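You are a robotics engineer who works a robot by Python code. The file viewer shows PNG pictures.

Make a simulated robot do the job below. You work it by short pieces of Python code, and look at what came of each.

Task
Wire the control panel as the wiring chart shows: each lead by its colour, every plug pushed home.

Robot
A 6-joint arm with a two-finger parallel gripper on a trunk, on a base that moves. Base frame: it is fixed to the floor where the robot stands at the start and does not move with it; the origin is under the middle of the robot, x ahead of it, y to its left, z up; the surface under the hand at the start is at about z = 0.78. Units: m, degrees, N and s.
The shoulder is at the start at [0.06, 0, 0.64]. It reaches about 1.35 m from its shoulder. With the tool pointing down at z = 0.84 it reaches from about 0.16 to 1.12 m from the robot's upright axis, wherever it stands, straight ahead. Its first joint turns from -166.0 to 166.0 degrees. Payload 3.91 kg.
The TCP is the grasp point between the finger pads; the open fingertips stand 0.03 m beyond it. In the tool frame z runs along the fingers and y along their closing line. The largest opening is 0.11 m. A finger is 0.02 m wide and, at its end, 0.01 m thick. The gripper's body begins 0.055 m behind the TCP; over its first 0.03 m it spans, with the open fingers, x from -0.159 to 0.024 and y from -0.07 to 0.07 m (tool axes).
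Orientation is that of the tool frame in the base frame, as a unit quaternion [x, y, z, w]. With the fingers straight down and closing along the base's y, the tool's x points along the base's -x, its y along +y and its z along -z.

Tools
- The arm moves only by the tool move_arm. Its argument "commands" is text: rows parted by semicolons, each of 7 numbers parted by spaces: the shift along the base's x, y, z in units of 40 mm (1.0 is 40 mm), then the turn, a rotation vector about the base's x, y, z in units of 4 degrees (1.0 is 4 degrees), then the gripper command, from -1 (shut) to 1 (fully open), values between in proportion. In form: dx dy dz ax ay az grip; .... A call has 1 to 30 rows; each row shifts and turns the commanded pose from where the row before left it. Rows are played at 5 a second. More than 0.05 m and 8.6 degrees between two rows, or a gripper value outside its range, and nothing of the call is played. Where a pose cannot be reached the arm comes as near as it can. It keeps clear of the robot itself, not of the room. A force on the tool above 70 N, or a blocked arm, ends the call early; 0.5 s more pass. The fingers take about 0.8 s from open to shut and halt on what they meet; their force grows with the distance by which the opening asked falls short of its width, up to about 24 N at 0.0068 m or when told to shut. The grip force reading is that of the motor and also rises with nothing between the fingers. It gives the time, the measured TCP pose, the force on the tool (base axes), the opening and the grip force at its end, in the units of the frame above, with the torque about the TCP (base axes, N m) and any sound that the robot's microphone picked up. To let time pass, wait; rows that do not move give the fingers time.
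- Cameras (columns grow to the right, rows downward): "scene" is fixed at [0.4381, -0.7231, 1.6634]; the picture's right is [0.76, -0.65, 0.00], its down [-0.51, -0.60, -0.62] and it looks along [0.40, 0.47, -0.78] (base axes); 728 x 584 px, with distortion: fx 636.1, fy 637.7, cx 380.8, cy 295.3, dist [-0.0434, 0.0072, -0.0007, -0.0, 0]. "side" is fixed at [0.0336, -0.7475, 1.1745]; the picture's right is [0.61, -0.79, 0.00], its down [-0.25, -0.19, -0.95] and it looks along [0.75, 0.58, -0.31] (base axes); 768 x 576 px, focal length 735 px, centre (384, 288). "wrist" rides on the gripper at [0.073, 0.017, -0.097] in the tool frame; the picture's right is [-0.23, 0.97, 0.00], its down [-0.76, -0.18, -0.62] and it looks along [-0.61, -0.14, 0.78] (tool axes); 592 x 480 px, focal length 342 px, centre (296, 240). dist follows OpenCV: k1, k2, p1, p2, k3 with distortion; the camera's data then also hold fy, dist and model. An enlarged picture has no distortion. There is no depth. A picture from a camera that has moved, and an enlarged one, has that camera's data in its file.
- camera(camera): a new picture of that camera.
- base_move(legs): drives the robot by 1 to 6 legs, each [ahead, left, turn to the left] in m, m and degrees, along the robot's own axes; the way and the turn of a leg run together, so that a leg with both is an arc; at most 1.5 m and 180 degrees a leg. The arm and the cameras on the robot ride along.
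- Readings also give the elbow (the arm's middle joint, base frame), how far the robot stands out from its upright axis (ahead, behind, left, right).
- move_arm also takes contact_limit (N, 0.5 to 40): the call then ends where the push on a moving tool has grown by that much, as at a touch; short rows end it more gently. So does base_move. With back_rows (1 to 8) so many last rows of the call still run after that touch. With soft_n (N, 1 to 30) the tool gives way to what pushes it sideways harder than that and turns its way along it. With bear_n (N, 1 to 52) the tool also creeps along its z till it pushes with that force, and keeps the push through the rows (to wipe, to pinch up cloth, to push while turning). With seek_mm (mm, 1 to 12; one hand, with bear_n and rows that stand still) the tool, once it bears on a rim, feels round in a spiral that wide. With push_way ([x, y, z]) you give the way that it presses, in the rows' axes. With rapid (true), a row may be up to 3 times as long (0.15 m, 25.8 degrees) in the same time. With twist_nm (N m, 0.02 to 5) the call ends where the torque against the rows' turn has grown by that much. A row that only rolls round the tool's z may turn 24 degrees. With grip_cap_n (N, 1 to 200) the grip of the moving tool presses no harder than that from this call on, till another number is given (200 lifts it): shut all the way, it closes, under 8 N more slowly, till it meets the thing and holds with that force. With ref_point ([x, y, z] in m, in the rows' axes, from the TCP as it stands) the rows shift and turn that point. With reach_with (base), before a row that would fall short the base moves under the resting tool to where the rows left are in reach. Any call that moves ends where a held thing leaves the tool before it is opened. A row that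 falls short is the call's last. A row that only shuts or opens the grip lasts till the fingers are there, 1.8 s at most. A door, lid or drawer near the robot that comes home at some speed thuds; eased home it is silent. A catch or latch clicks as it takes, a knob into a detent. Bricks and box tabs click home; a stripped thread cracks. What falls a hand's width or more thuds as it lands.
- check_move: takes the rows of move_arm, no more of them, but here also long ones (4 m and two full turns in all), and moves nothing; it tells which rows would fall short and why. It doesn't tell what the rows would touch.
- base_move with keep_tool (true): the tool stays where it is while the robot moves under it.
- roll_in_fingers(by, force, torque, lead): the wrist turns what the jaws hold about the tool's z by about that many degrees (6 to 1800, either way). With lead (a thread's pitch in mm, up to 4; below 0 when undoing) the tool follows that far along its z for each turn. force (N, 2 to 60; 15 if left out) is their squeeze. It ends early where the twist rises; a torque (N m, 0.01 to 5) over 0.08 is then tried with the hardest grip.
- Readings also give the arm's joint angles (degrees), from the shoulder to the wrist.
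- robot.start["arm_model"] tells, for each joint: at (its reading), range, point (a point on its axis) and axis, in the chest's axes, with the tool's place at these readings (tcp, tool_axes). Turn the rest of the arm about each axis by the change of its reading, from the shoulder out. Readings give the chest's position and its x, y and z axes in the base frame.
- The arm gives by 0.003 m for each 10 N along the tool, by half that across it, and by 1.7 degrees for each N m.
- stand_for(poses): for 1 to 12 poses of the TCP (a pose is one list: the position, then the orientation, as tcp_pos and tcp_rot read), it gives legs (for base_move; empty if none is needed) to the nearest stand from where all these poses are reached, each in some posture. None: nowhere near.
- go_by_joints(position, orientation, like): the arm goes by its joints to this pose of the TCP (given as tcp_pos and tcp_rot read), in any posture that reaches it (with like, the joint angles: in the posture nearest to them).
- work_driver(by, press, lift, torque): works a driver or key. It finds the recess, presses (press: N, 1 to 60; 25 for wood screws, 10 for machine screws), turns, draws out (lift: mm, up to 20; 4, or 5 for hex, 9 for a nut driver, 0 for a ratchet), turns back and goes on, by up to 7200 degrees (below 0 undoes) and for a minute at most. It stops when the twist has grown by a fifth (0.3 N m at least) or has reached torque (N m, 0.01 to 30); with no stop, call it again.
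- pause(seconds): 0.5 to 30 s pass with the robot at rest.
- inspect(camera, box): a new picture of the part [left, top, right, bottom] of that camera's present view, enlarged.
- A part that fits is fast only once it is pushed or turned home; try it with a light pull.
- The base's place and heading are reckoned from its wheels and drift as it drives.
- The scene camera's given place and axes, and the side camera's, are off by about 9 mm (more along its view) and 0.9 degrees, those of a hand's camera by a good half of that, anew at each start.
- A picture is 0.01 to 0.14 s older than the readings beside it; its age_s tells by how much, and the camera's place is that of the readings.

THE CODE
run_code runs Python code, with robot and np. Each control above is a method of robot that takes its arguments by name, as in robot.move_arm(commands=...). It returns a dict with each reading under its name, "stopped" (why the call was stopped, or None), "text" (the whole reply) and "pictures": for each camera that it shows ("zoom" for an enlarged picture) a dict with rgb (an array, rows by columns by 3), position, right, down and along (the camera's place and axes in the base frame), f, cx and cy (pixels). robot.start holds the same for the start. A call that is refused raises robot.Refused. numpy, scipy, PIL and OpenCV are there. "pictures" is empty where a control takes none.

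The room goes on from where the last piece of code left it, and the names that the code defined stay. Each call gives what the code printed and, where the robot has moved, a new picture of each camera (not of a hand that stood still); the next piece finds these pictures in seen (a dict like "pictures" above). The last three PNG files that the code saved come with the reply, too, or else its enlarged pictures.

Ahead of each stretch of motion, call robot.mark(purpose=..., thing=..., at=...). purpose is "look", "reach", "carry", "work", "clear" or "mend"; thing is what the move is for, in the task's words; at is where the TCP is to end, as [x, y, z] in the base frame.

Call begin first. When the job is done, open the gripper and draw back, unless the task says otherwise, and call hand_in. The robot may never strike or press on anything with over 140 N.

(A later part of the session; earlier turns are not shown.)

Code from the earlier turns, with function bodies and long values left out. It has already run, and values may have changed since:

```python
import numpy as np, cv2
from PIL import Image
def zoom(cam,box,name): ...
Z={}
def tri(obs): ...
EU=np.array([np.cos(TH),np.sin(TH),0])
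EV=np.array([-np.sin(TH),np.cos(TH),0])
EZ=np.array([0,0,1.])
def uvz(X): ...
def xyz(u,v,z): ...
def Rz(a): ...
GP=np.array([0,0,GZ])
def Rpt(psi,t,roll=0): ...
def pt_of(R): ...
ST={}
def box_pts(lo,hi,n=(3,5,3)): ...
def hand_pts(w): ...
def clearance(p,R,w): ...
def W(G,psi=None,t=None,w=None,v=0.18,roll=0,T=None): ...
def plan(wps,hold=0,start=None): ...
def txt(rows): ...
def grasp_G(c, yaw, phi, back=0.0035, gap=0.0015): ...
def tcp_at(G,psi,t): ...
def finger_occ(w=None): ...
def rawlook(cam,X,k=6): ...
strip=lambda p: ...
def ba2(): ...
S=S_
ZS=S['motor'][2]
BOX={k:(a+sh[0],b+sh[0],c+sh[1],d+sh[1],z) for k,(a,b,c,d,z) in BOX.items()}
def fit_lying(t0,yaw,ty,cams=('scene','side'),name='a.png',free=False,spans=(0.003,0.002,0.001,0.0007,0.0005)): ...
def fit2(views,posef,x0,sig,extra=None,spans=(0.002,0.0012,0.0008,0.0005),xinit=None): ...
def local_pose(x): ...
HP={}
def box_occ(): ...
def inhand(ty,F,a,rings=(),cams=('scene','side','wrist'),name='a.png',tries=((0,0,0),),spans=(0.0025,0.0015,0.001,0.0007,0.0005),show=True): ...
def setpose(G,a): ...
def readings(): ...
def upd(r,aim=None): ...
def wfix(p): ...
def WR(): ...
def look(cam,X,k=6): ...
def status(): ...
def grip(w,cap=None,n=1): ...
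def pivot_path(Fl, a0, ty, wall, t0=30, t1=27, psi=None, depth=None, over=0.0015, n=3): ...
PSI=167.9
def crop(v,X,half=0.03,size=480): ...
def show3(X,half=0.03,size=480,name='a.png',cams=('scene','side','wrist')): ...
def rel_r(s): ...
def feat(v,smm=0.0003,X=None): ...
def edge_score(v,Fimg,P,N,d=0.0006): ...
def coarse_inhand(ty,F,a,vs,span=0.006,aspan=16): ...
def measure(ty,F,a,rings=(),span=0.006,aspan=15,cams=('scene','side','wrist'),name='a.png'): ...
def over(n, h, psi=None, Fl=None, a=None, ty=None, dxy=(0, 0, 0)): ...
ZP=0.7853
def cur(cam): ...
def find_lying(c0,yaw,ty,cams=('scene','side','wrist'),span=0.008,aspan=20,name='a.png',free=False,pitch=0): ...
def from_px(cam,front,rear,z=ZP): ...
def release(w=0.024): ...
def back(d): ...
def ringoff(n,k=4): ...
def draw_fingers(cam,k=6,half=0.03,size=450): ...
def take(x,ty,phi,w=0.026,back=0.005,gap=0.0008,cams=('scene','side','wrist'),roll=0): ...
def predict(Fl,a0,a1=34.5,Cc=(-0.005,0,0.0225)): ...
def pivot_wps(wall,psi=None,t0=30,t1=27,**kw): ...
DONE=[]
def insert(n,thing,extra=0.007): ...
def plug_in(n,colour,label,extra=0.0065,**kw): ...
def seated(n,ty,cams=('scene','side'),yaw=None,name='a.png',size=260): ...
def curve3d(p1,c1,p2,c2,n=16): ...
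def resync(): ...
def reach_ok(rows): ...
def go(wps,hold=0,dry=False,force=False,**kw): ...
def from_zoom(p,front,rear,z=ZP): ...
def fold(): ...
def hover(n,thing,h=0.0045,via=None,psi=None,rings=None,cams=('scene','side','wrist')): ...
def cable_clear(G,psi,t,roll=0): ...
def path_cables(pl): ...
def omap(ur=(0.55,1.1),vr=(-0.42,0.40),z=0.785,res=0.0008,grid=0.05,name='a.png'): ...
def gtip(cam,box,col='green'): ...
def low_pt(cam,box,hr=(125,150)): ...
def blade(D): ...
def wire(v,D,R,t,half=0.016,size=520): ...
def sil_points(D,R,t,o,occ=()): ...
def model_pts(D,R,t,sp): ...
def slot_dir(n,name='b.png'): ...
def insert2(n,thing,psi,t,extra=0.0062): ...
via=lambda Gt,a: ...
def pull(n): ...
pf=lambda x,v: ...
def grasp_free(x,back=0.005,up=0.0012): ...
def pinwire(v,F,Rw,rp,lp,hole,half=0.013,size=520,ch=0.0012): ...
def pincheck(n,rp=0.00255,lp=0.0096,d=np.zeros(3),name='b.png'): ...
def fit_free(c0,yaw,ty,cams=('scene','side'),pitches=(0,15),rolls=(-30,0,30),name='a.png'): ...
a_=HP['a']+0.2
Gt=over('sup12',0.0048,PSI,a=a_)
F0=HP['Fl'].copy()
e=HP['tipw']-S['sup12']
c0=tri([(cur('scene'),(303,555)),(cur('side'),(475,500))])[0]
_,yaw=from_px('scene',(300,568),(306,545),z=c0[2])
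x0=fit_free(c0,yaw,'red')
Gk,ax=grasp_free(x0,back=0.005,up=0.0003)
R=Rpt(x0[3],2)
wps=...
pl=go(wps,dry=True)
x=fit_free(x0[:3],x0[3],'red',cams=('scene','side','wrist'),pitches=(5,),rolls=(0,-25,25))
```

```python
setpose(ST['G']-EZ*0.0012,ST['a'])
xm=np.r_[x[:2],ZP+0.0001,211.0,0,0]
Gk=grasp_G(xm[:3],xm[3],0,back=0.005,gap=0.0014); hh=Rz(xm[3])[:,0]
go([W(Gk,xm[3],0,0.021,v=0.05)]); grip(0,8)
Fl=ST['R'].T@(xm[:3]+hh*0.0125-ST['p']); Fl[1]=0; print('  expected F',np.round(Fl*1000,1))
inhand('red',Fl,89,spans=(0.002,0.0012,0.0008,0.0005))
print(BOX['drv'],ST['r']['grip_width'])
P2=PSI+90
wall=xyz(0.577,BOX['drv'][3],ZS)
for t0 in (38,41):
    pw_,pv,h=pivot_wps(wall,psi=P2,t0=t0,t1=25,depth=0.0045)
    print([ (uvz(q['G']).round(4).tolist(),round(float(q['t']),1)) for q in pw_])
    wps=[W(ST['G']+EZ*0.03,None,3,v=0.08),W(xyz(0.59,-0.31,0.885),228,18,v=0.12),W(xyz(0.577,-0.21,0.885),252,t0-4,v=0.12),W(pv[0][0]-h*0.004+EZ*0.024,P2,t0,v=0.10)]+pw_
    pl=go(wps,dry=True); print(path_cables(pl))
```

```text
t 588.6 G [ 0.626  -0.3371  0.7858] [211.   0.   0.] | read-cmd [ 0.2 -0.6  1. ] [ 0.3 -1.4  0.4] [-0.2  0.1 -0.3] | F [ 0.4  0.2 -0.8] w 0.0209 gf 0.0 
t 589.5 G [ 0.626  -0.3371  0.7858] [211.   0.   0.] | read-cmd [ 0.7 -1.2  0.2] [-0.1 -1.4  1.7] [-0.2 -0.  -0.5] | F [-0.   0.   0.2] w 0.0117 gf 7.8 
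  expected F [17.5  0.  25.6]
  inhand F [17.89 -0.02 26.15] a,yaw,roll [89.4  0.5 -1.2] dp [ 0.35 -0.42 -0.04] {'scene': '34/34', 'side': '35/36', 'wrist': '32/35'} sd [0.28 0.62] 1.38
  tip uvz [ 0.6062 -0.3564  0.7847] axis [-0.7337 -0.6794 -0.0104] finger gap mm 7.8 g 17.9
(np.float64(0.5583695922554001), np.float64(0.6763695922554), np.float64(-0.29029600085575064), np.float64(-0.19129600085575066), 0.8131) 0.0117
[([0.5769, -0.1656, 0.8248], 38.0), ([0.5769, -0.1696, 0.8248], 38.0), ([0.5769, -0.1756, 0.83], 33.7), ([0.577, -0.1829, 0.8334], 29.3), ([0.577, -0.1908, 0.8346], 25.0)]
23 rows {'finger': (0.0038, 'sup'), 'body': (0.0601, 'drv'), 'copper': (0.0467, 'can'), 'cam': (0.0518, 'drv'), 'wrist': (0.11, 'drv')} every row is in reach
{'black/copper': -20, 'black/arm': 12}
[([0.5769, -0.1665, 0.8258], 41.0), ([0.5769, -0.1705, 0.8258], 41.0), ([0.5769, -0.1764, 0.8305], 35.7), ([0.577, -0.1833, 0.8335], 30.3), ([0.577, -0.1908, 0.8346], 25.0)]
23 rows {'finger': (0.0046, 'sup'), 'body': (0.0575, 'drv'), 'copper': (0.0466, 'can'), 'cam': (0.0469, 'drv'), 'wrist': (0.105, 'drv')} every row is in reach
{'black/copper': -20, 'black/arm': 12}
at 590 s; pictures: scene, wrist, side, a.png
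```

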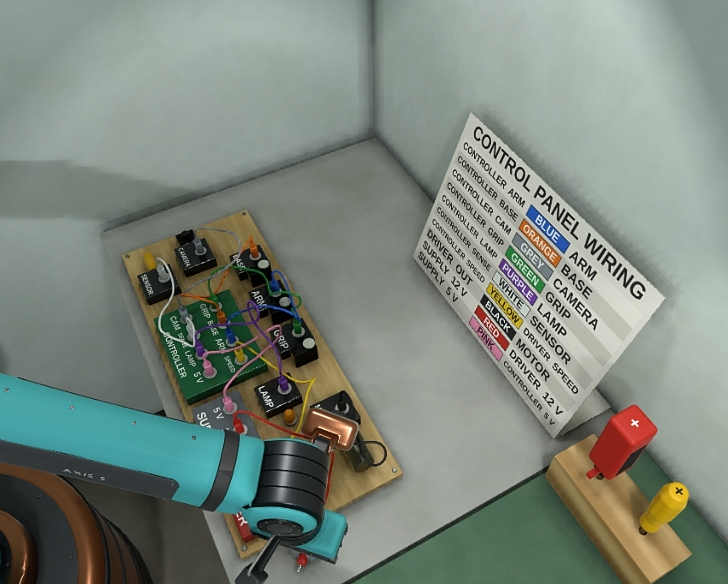

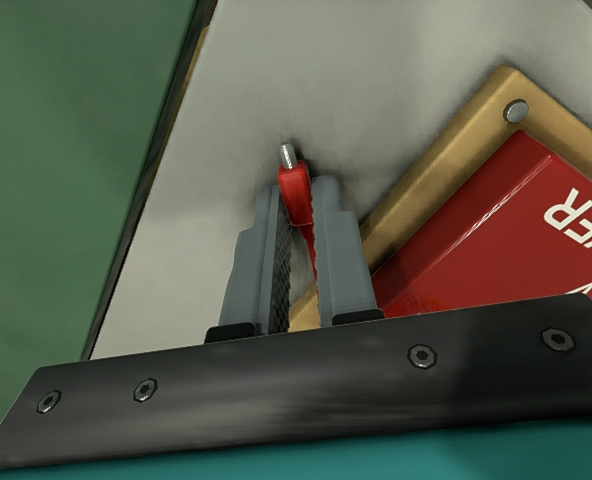

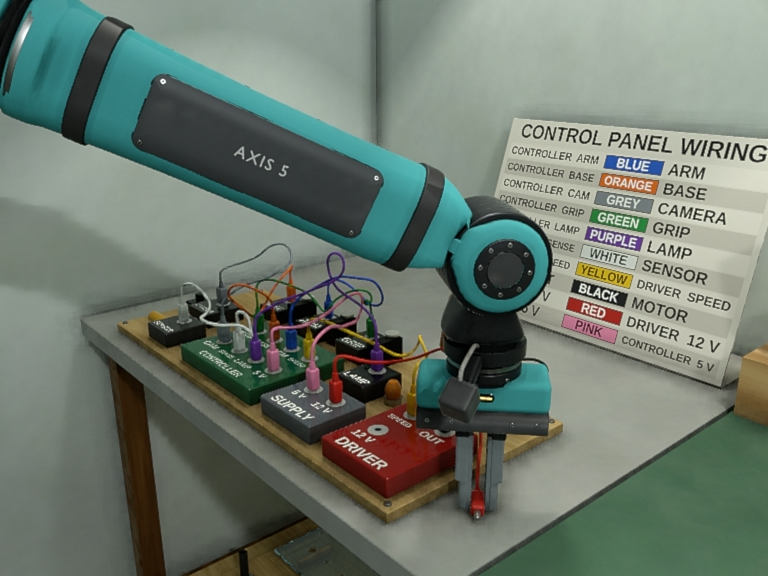

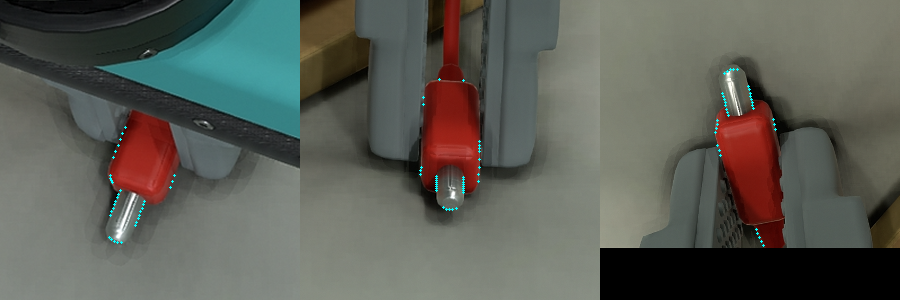

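```python
HP['dp']=np.zeros(3); t0=39
pw_,pv,h=pivot_wps(wall,psi=P2,t0=t0,t1=25,depth=0.0045)
wps=[W(ST['G']+EZ*0.045,None,4,v=0.09),W(xyz(0.595,-0.315,0.89),226,18,v=0.12),W(xyz(0.577,-0.21,0.885),252,t0-4,v=0.12),W(pv[0][0]-h*0.004+EZ*0.024,P2,t0,v=0.10)]
robot.mark(purpose='carry',thing='red plug, tipped upright at the driver edge',at=tcp_at(pw_[-1]['G'],P2,25))
r=go(wps); print(r['joint angles'])
F0=HP['Fl'].copy(); inhand('red',HP['Fl'],HP['a'],['drv12'],cams=('side','wrist'),spans=(0.0015,0.001,0.0007,0.0005)); print(np.round((HP['Fl']-F0)*1000,1))
```

```text
t 593.3 G [ 0.5769 -0.1659  0.8491] [257.9  39.    0. ] | read-cmd [-0.3 -1.8 -2.1] [-0.1 -2.2  0. ] [ 0.1 -0.3 -0.4] | F [ 1.3 -0.1 -0.6] w 0.0116 gf 7.9 
[44.3, 4.9, 0.0, 110.8, 31.8, 88.0, -130.2]
  ring drv12 [1.17 1.19 0.  ] 10.7 90 True
  inhand F [17.92  0.   26.09] a,yaw,roll [89.5  0.6  0.2] dp [-0.64 -0.27 -0.87] {'side': '33/34', 'wrist': '34/35'} sd [0.15 0.33] 1.18
  tip uvz [ 0.5762 -0.187   0.8301] axis [-0.0078 -0.7718 -0.6358] finger gap mm 7.9 g 17.9
[ 0.   0.  -0.1]
at 593 s; pictures: scene, wrist, side, a.png
```

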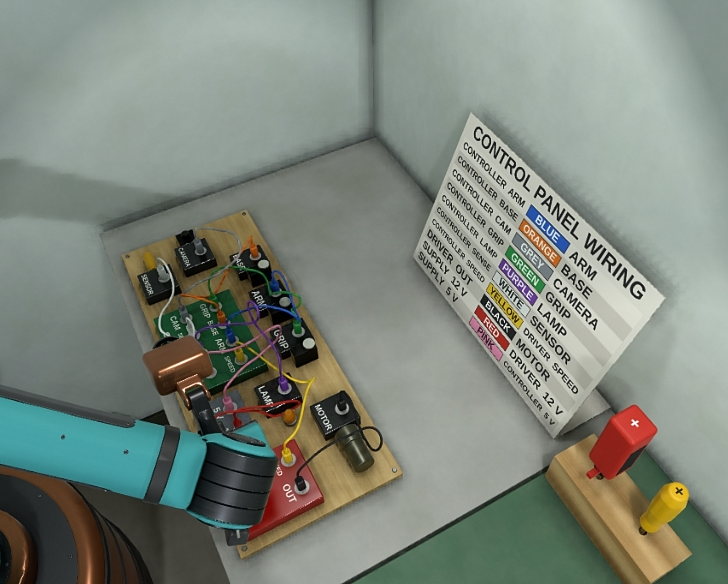

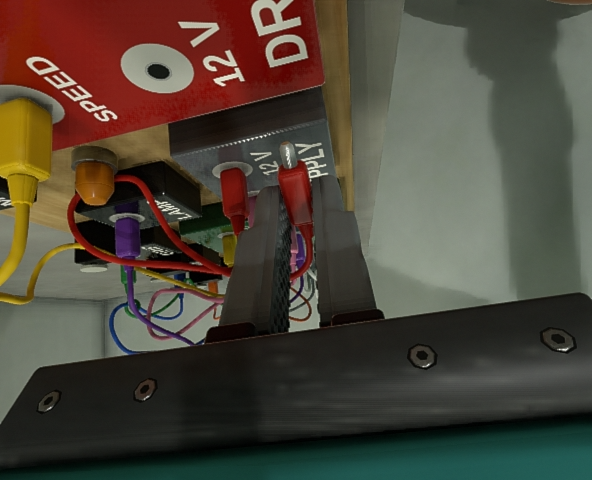

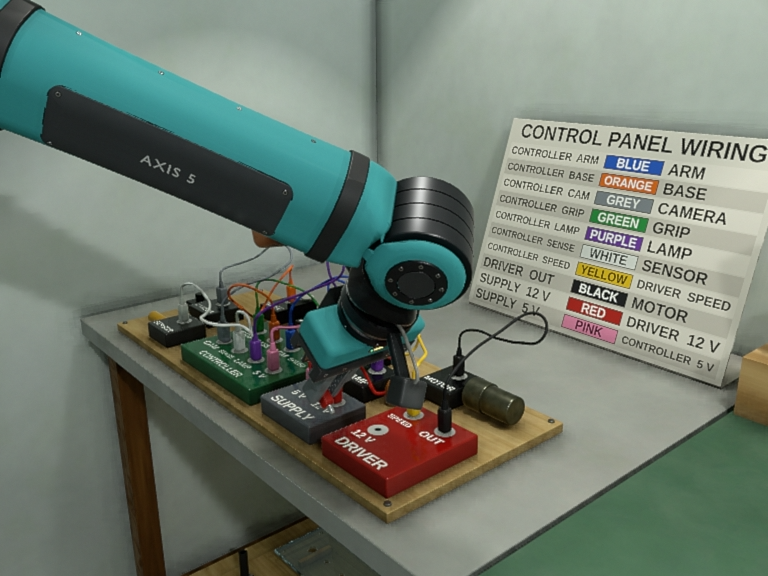

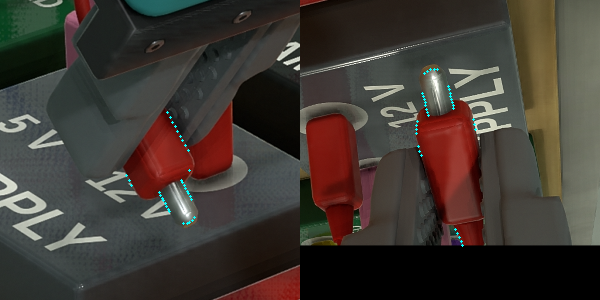

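```python
fold()
pw_,pv,h=pivot_wps(wall,psi=P2,t0=t0,t1=25,depth=0.0045)
r=go(pw_)
Fp,ap=predict(HP['Fl'],HP['a'],33); measure('red',Fp,ap,['drv12'],span=0.004,aspan=10,cams=('side','wrist'),name='c.png')
print(HP['a'])
```

```text
t 595.6 G [ 0.577  -0.1908  0.8346] [257.9  25.    0. ] | read-cmd [0.4 0.4 0.3] [ 0.1 -0.9  0.9] [ 0.1  0.1 -0.5] | F [ 1.6  2.  -0.6] w 0.0118 gf 7.8 
  coarse [((33.6), (5.6), (43.1), 25.5), ((32.1), (5.6), (42.4), 28.0), ((31.0), (4.9), (43.8), 23.0)]
  ring drv12 [-0.51 -1.48  0.  ] 10.53 90 True
  inhand F [ 6.3   0.09 42.77] a,yaw,roll [29.7  0.1  0.6] dp [0.14 0.73 0.77] {'side': '22/22', 'wrist': '30/30'} sd [0.25 0.44] 1.06
  tip uvz [ 0.577  -0.1892  0.8071] axis [-0.0014 -0.0824 -0.9966] finger gap mm 9.3 g 18.4
29.728022175444796
at 596 s; pictures: scene, wrist, side, c.png
```

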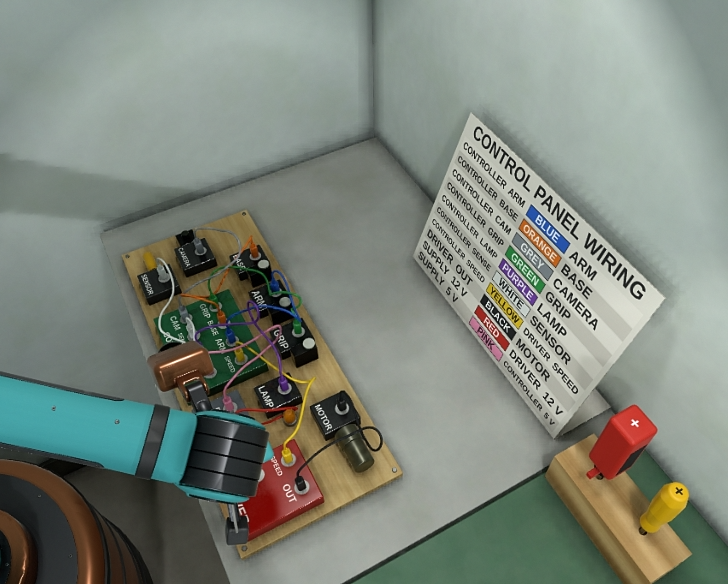

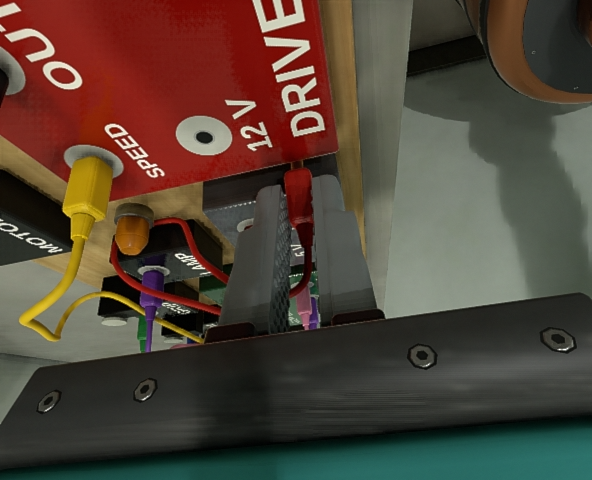

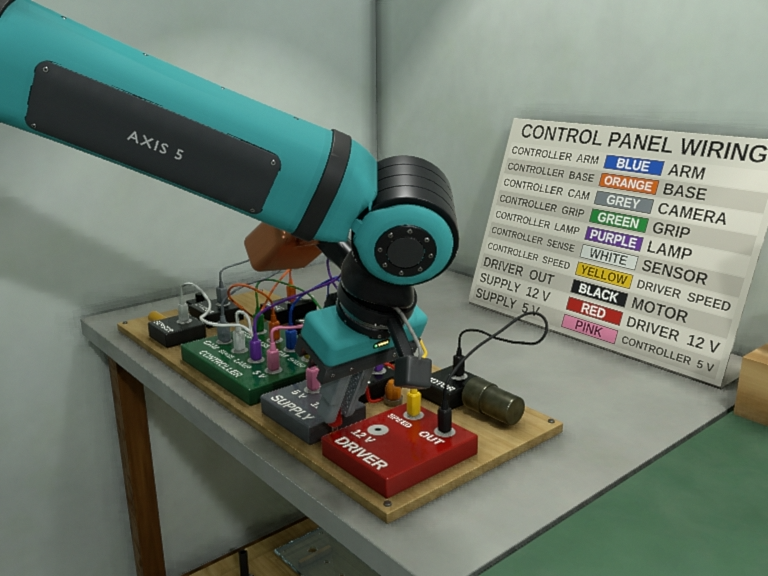

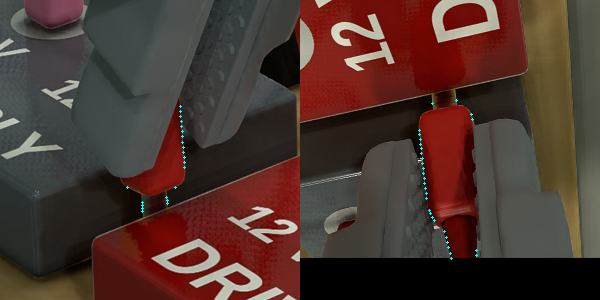

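```python
e=hover('drv12','red plug to DRIVER 12 V',psi=P2,cams=('side','wrist'))
pincheck('drv12',rp=0.0027,lp=0.0095)
```

```text
t 597.8 G [ 0.6085 -0.2216  0.8457] [257.9  30.4   0. ] | read-cmd [-0.  -2.4 -1.2] [ 0.7 -3.3  0.2] [ 0.  -0.4 -0.5] | F [-0.9  0.4 -0.3] w 0.0109 gf 24.1 
  ring drv12 [0.04 0.82 0.  ] 10.6 82 True
  inhand F [ 6.03  0.1  42.78] a,yaw,roll [30.1  0.5 -0.3] dp [ 0.02 -0.31 -0.36] {'side': '23/23', 'wrist': '21/21'} sd [0.3  0.67] 0.95
  tip uvz [ 0.6083 -0.2182  0.8175] axis [-0.0088  0.0053 -0.9999] finger gap mm 9.1 g 18.2
tip-socket [-0.08 -0.01  4.27] F moved [-0.3  0.   0. ]
at 598 s; pictures: scene, wrist, side, a.png, b.png
```

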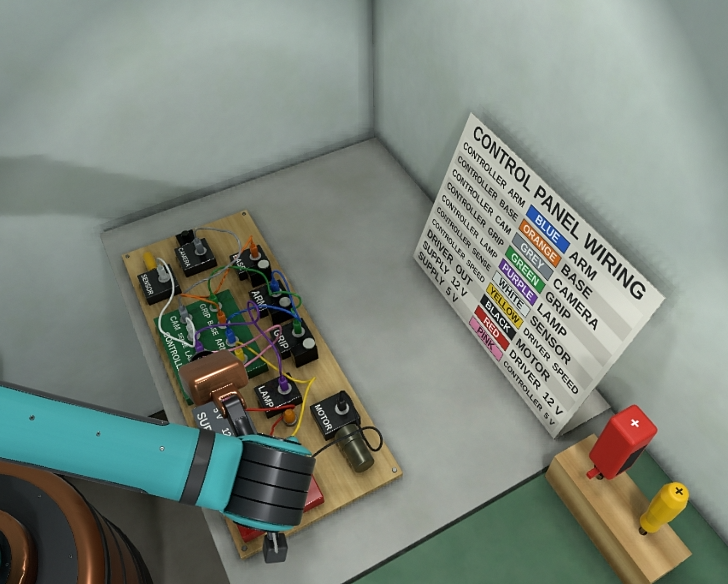

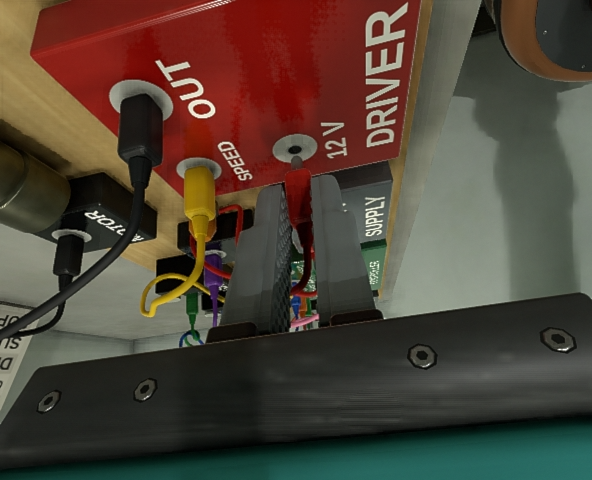

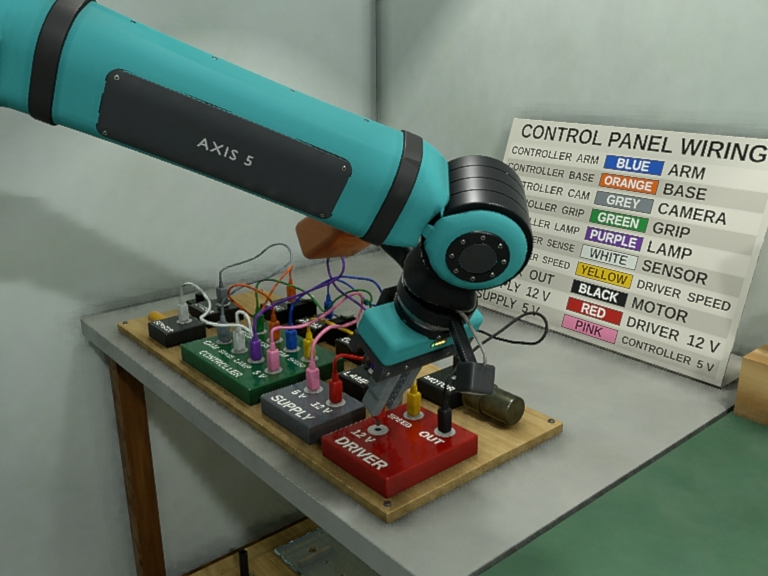

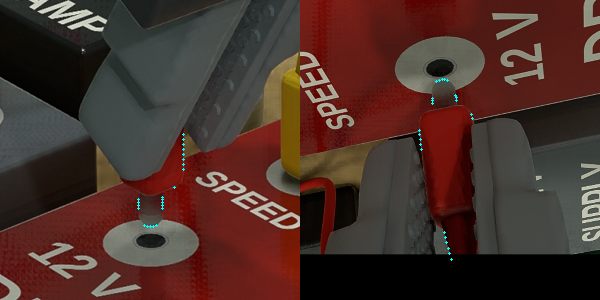

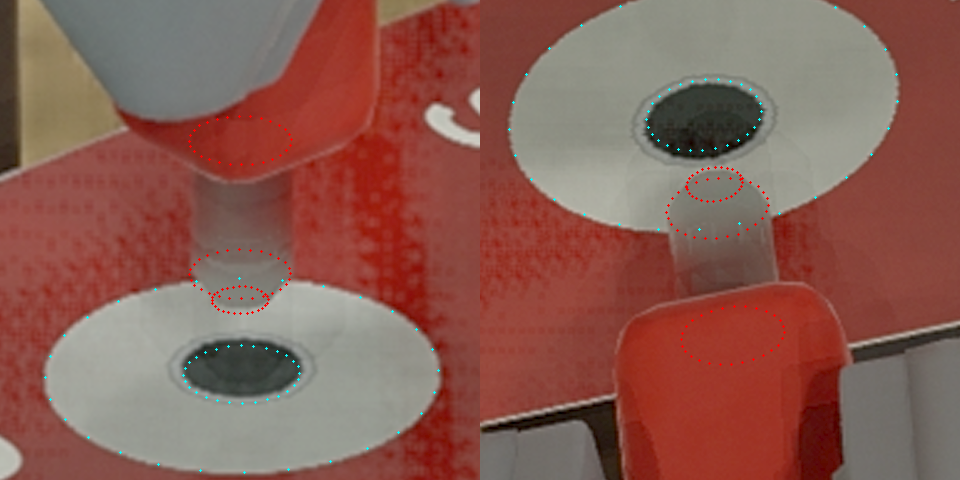

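```python
r=insert('drv12','red plug into DRIVER 12 V',0.0062); print(len(DONE),DONE)
```

```text
t 600.0 G [ 0.6085 -0.2216  0.8256] [257.9  30.4   0. ] | read-cmd [-0.3 -0.8  5.1] [ 0.1 -2.4  7. ] [ 0.2  0.3 -0.5] | F [-1.8  3.4 15.9] w 0.0109 gf 24.4 
    heard: snap
t 601.3 G [ 0.6085 -0.2216  0.8339] [257.9  30.4   0. ] | read-cmd [ 0.3 -1.1 -2.4] [-0.2 -1.8 -1.8] [ 0.1 -0.4 -0.5] | F [-1.1  0.5 -6.7] w 0.0109 gf 23.9 
HOLDS drv12
20 ['drvout', 'motor', 'cspeed', 'drvspeed', 'base', 'cbase', 'arm', 'carm', 'grip', 'cgrip', 'lamp', 'clamp', 'camera', 'ccam', 'csense', 'sensor', 'c5v', 'sup5', 'sup12', 'drv12']
at 601 s; pictures: scene, wrist, side, b.png
```

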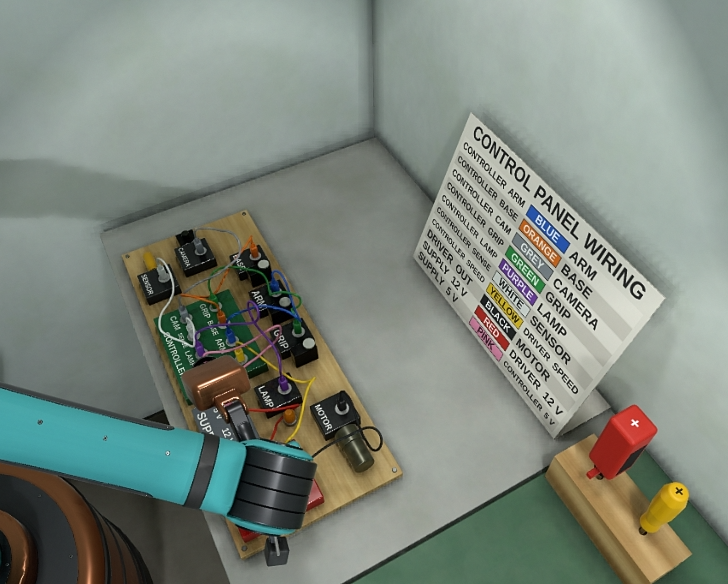

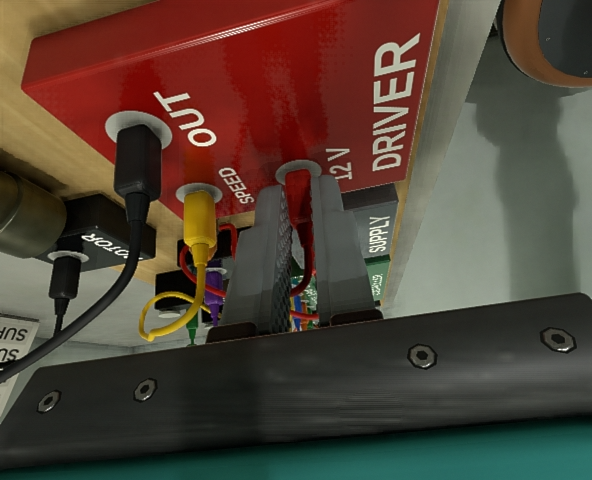

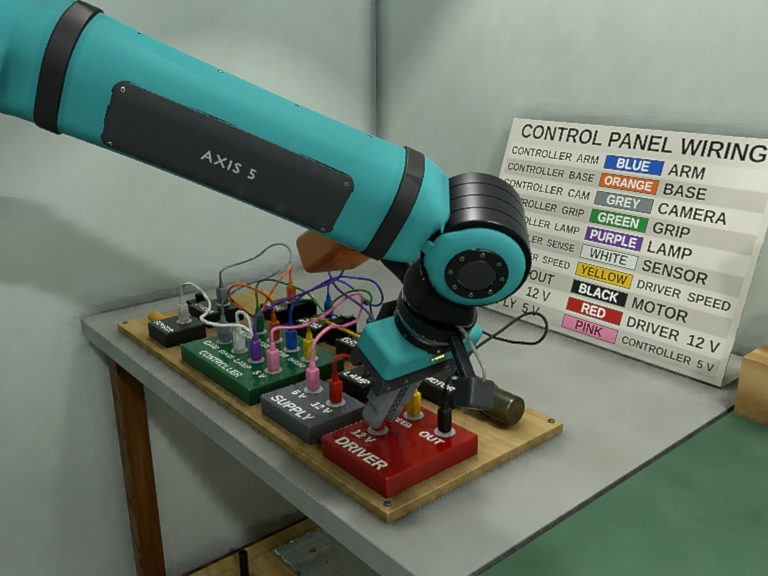

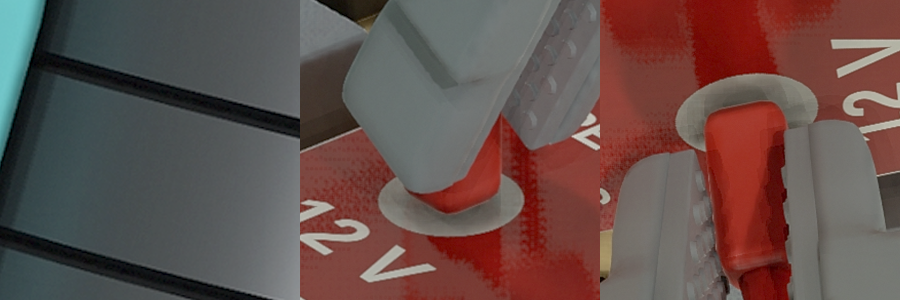

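```python
Ge=xyz(0.52,0.06,1.10)
robot.mark(purpose='clear',thing='red plug in DRIVER 12 V; hand clear of the panel',at=tcp_at(Ge,205,15))
release(0.021)
wps=[W(back(0.045),v=0.08),W(xyz(0.58,-0.245,0.99),250,24,w=0.021,v=0.15),W(Ge,205,15,w=0.11,v=0.2)]
pl=go(wps,dry=True); print(path_cables(pl))
r=go(wps,hold=1)
Z['s1']=zoom('scene',[115,200,415,560],'a.png')
Z['d1']=zoom('side',[130,225,570,525],'b.png')
Z['c1']=zoom('side',[460,105,768,395],'c.png')
```

```text
t 602.1 G [ 0.6085 -0.2216  0.8329] [257.9  30.4   0. ] | read-cmd [-0.1 -0.8  2. ] [-0.3 -1.3  0.7] [ 0.1  0.  -0.4] | F [-0.4  0.9  0.5] w 0.0211 gf 0.0 
19 rows {'finger': (0.0145, 'drv'), 'body': (0.0807, 'drv'), 'copper': (0.1508, 'led'), 'cam': (0.1029, 'drv'), 'wrist': (0.1533, 'drv')} every row is in reach
{'black/body': 11}
t 606.4 G [0.52 0.06 1.1 ] [205.  15.   0.] | read-cmd [ 1.2 -1.4 -0.1] [ 1.5 -1.7  0.7] [-0.1 -0.3 -0.4] | F [-0.8 -0.1  0. ] w 0.1085 gf 0.2
at 606 s; pictures: scene, wrist, side, a.png, b.png, c.png
```

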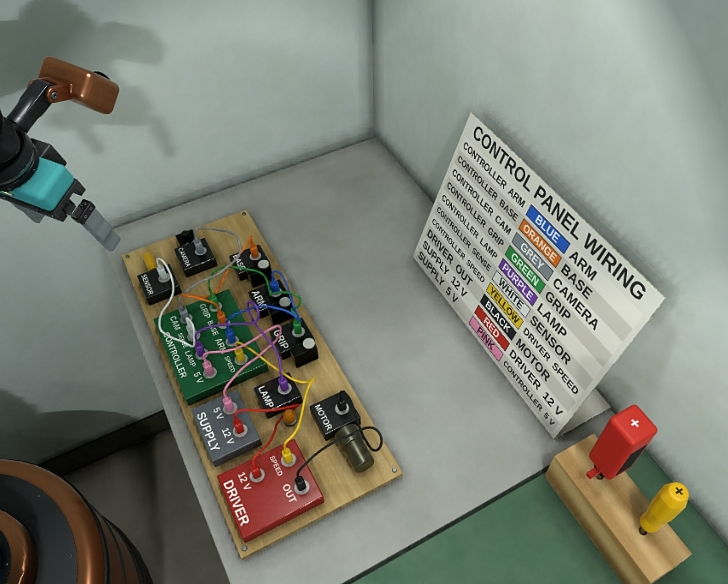

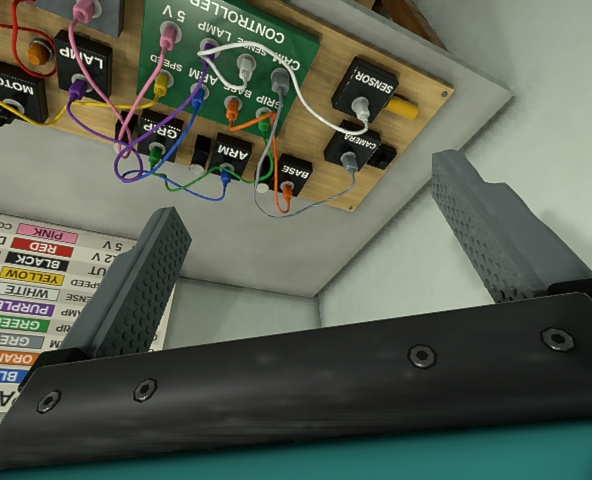

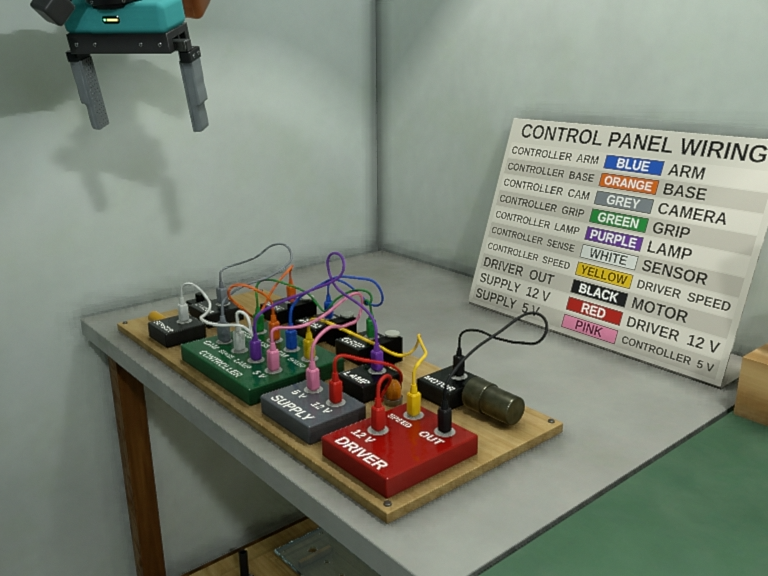

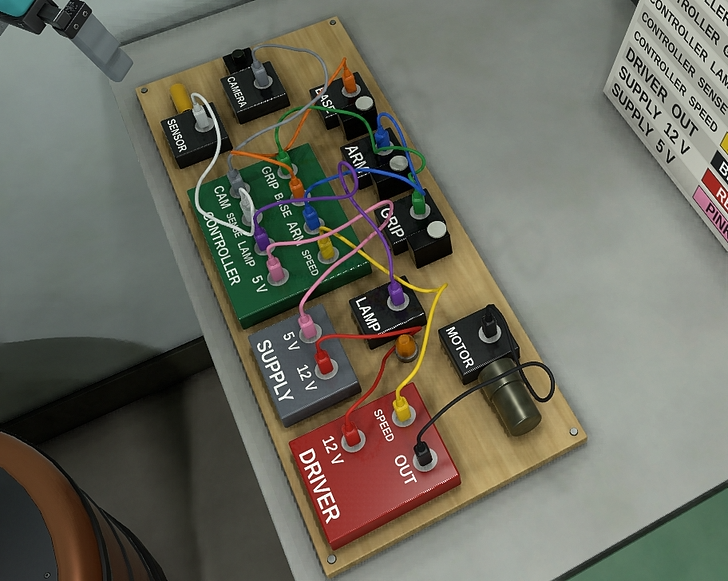

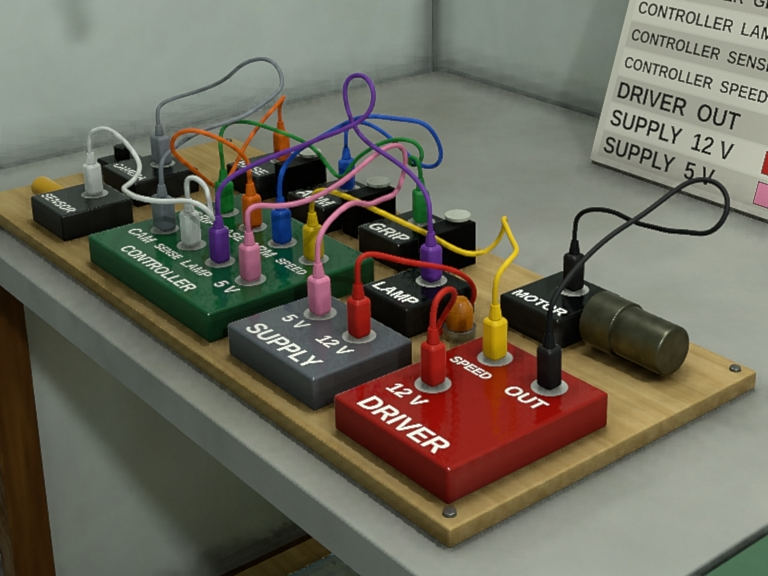

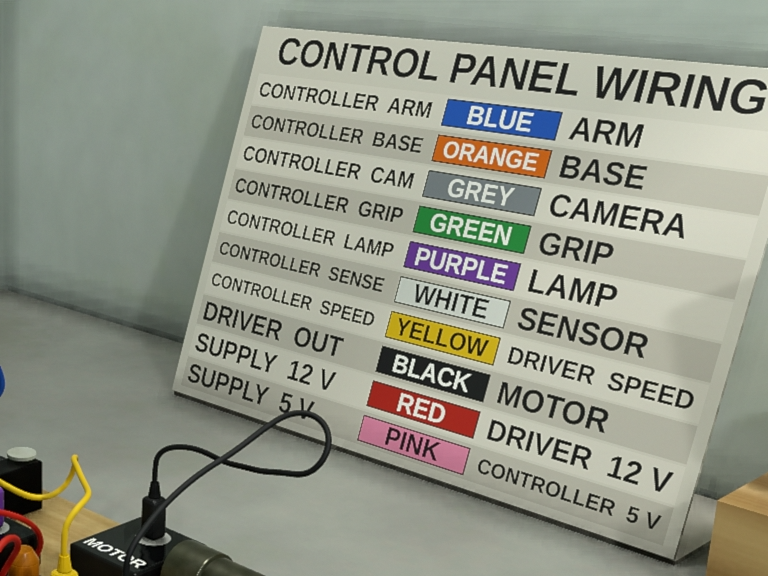

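```python
TY={n:'thin' for n in DONE}; TY.update(camera='usb',ccam='usb',c5v='thick',sup5='thick',sup12='red',drv12='red',motor='thick',drvout='thick')
YW={'grip':235,'drv12':258}
tiles=[]
for n in DONE:
    try: seated(n,TY[n],yaw=YW.get(n),name=None)
    except Exception as ex: print(n,'fit failed',ex)
    v=look('side',S[n]+EZ*0.01,6); im=crop(v,S[n]+EZ*0.012,0.022,240).copy(); cv2.putText(im,n,(4,16),0,0.55,(255,255,0),1); tiles.append(im)
Image.fromarray(np.vstack([np.hstack(tiles[i:i+5]) for i in range(0,20,5)])).save('a.png')
now=robot.camera(camera='scene')['pictures']['scene']['rgb']; st=robot.start['pictures']['scene']['rgb']
Image.fromarray(np.hstack([st,((now.astype(int)+st)//2).astype(np.uint8)])).save('b.png')
```

```text
drvout gap mm 0.66 +- 0.24 yaw 170.0 {'scene': '39/40', 'side': '44/44'}
motor gap mm 0.52 +- 0.22 yaw 170.2 {'scene': '38/38', 'side': '42/44'}
cspeed gap mm 0.64 +- 0.15 yaw 171.1 {'scene': '41/42', 'side': '41/45'}
drvspeed gap mm 0.65 +- 0.15 yaw 170.1 {'scene': '41/41', 'side': '47/47'}
base gap mm 1.08 +- 0.33 yaw 170.4 {'scene': '45/45', 'side': '38/38'}
cbase gap mm 0.65 +- 0.18 yaw 172.4 {'scene': '39/40', 'side': '43/44'}
arm gap mm -0.12 +- 0.31 yaw 205.1 {'scene': '37/40', 'side': '36/40'}
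carm gap mm 0.58 +- 0.13 yaw 177.9 {'scene': '43/43', 'side': '43/43'}
grip gap mm 0.71 +- 0.18 yaw 233.6 {'scene': '40/42', 'side': '43/48'}
cgrip gap mm 0.91 +- 0.18 yaw 171.0 {'scene': '44/45', 'side': '44/46'}
lamp gap mm 0.65 +- 0.14 yaw 171.5 {'scene': '41/41', 'side': '38/41'}
clamp gap mm 0.67 +- 0.14 yaw 172.4 {'scene': '42/44', 'side': '42/46'}
camera gap mm 0.71 +- 0.12 yaw 169.8 {'scene': '46/50', 'side': '41/48'}
ccam gap mm 1.21 +- 0.17 yaw 170.6 {'scene': '48/48', 'side': '44/44'}
csense gap mm 0.67 +- 0.15 yaw 173.8 {'scene': '37/42', 'side': '42/44'}
sensor gap mm 0.31 +- 0.16 yaw 173.9 {'scene': '44/47', 'side': '47/47'}
c5v gap mm 0.22 +- 0.18 yaw 174.3 {'scene': '38/42', 'side': '40/45'}
sup5 gap mm 0.4 +- 0.24 yaw 172.9 {'scene': '40/41', 'side': '44/44'}
sup12 gap mm 0.55 +- 0.22 yaw 169.6 {'scene': '40/40', 'side': '43/44'}
drv12 gap mm 0.75 +- 0.21 yaw 255.5 {'scene': '38/38', 'side': '41/45'}
at 606 s; pictures: a.png, b.png
```

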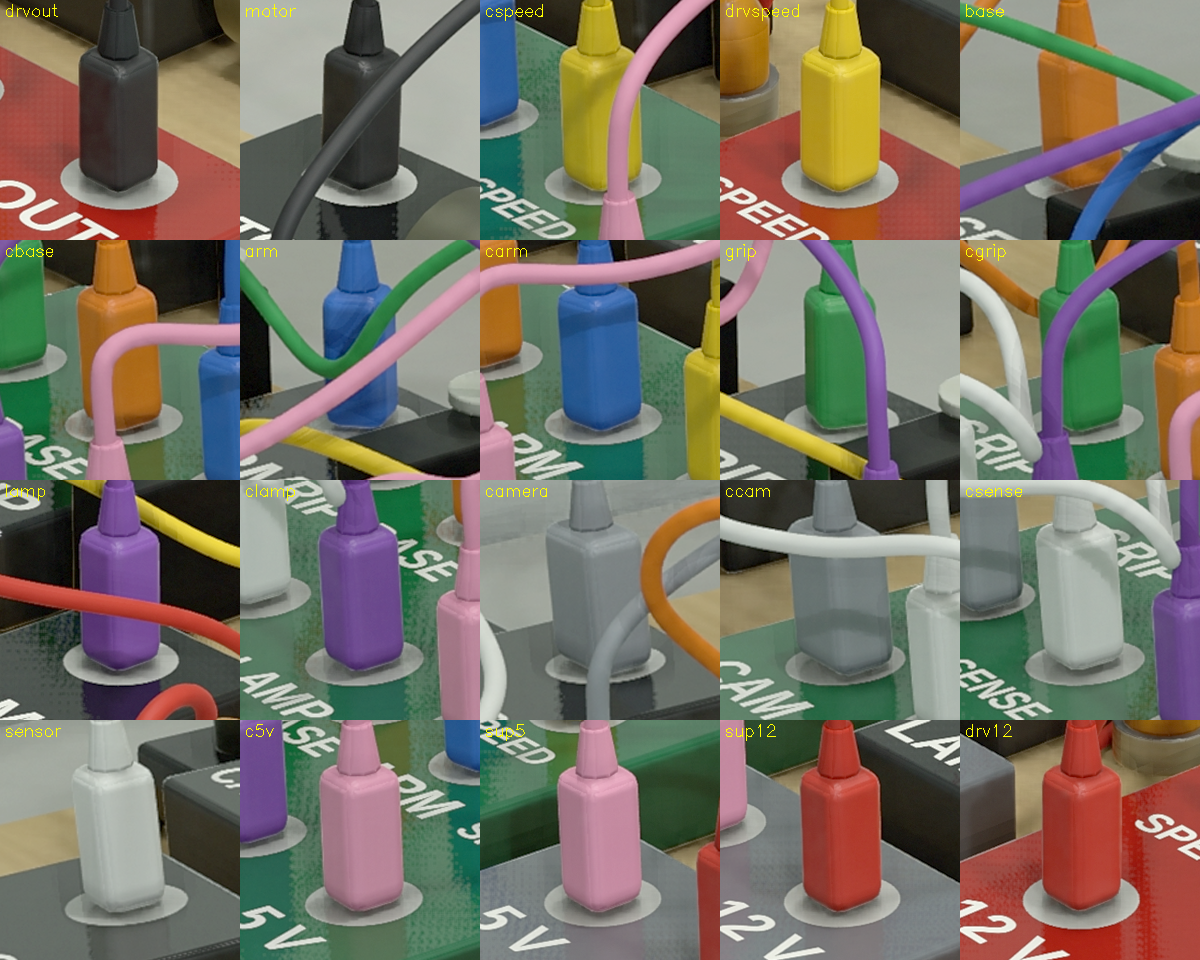

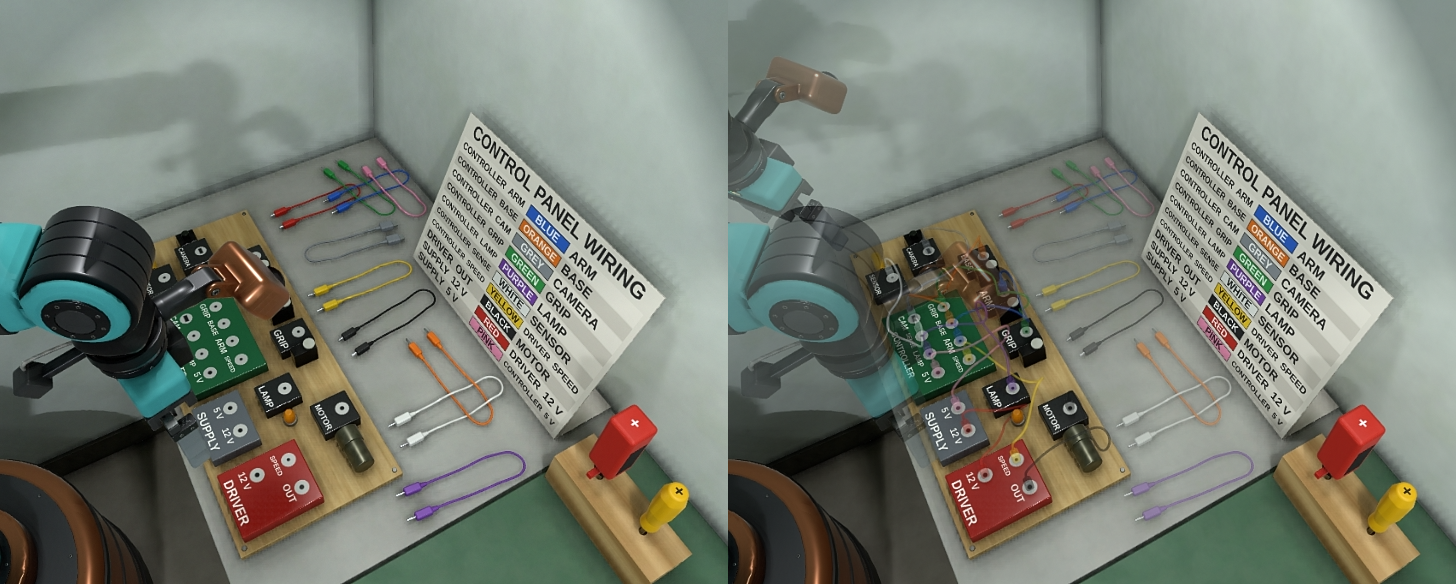

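```python
ims=[]
for n in ('ccam','camera','base'):
    for cams in (('scene',),('side',),('wrist',),('scene','side','wrist')):
        try: print(cams,end=' '); im=seated(n,TY[n],cams=cams,name=None,size=400)
        except Exception as ex: print('fail',ex)
    ims.append(im)
Image.fromarray(np.vstack(ims)).save('a.png')
Image.fromarray(np.hstack([crop(look('side',S[n]+EZ*0.01,6),S[n]+EZ*0.014,0.022,520) for n in ('ccam','camera')])).save('b.png')
```

```text
('scene',) ccam gap mm 2.36 +- 1.4 yaw 170.7 {'scene': '47/48'}
('side',) ccam gap mm 1.09 +- 0.18 yaw 170.4 {'side': '45/45'}
('wrist',) ccam gap mm 5.35 +- 0.58 yaw 166.3 {'wrist': '37/40'}
('scene', 'side', 'wrist') ccam gap mm 1.25 +- 0.16 yaw 170.4 {'scene': '46/48', 'side': '44/45', 'wrist': '34/40'}
('scene',) camera gap mm 1.42 +- 0.66 yaw 170.1 {'scene': '48/50'}
('side',) camera gap mm 0.72 +- 0.15 yaw 168.0 {'side': '46/49'}
('wrist',) camera gap mm 3.04 +- 0.4 yaw 169.4 {'wrist': '37/40'}
('scene', 'side', 'wrist') camera gap mm 0.92 +- 0.12 yaw 170.0 {'scene': '48/50', 'side': '29/46', 'wrist': '38/40'}
('scene',) base gap mm 0.95 +- 0.41 yaw 171.5 {'scene': '45/45'}
('side',) base gap mm 0.09 +- 0.31 yaw 163.0 {'side': '36/37'}
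('wrist',) base gap mm 3.94 +- 0.4 yaw 168.7 {'wrist': '44/44'}
('scene', 'side', 'wrist') base gap mm 1.61 +- 0.21 yaw 170.2 {'scene': '45/45', 'side': '38/40', 'wrist': '41/43'}
at 606 s; pictures: a.png, b.png
```

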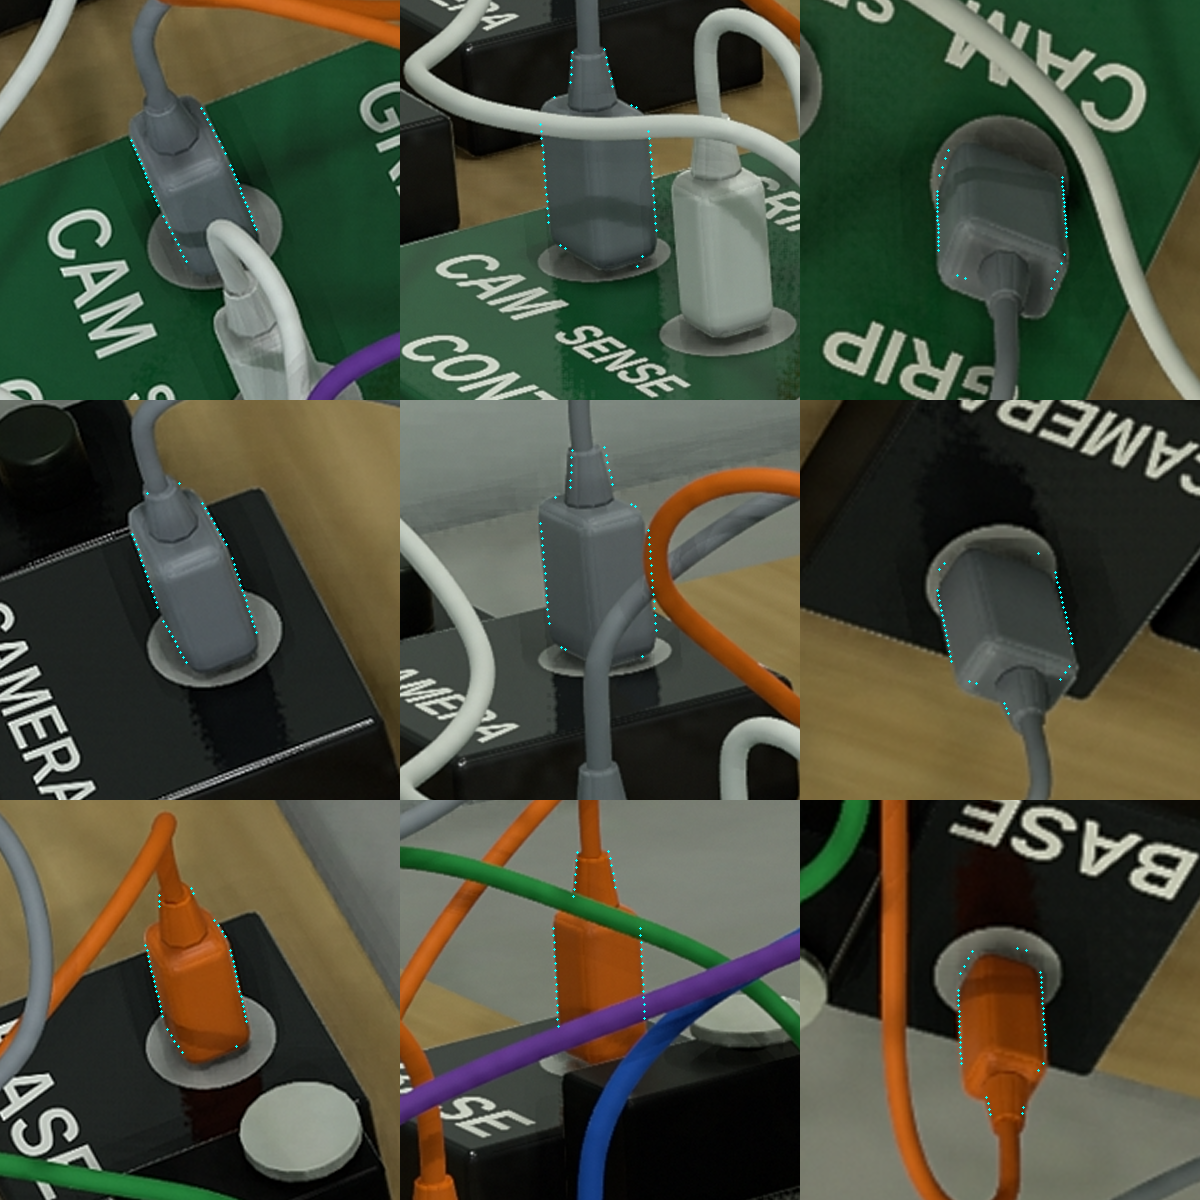

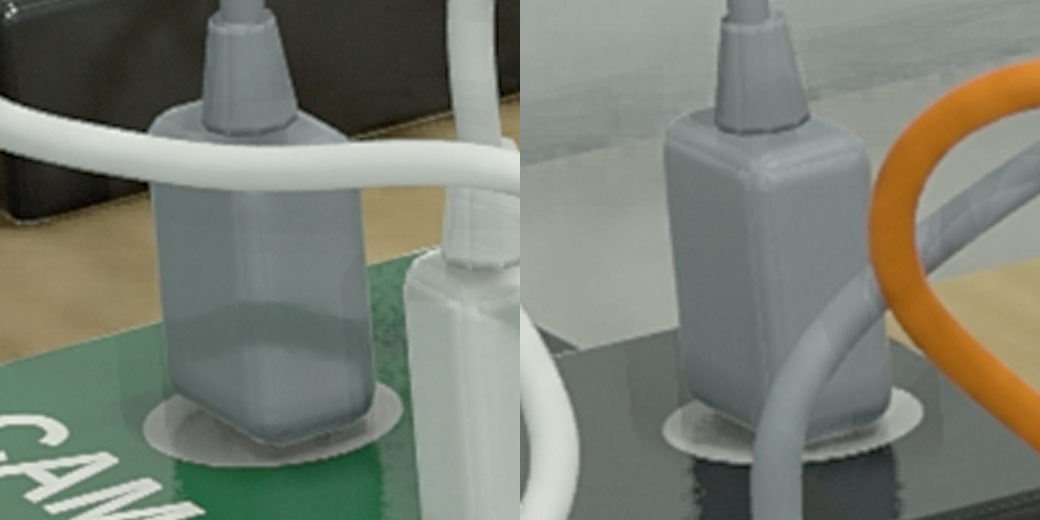

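Request:
hand_in()

```text
Handed in.
```

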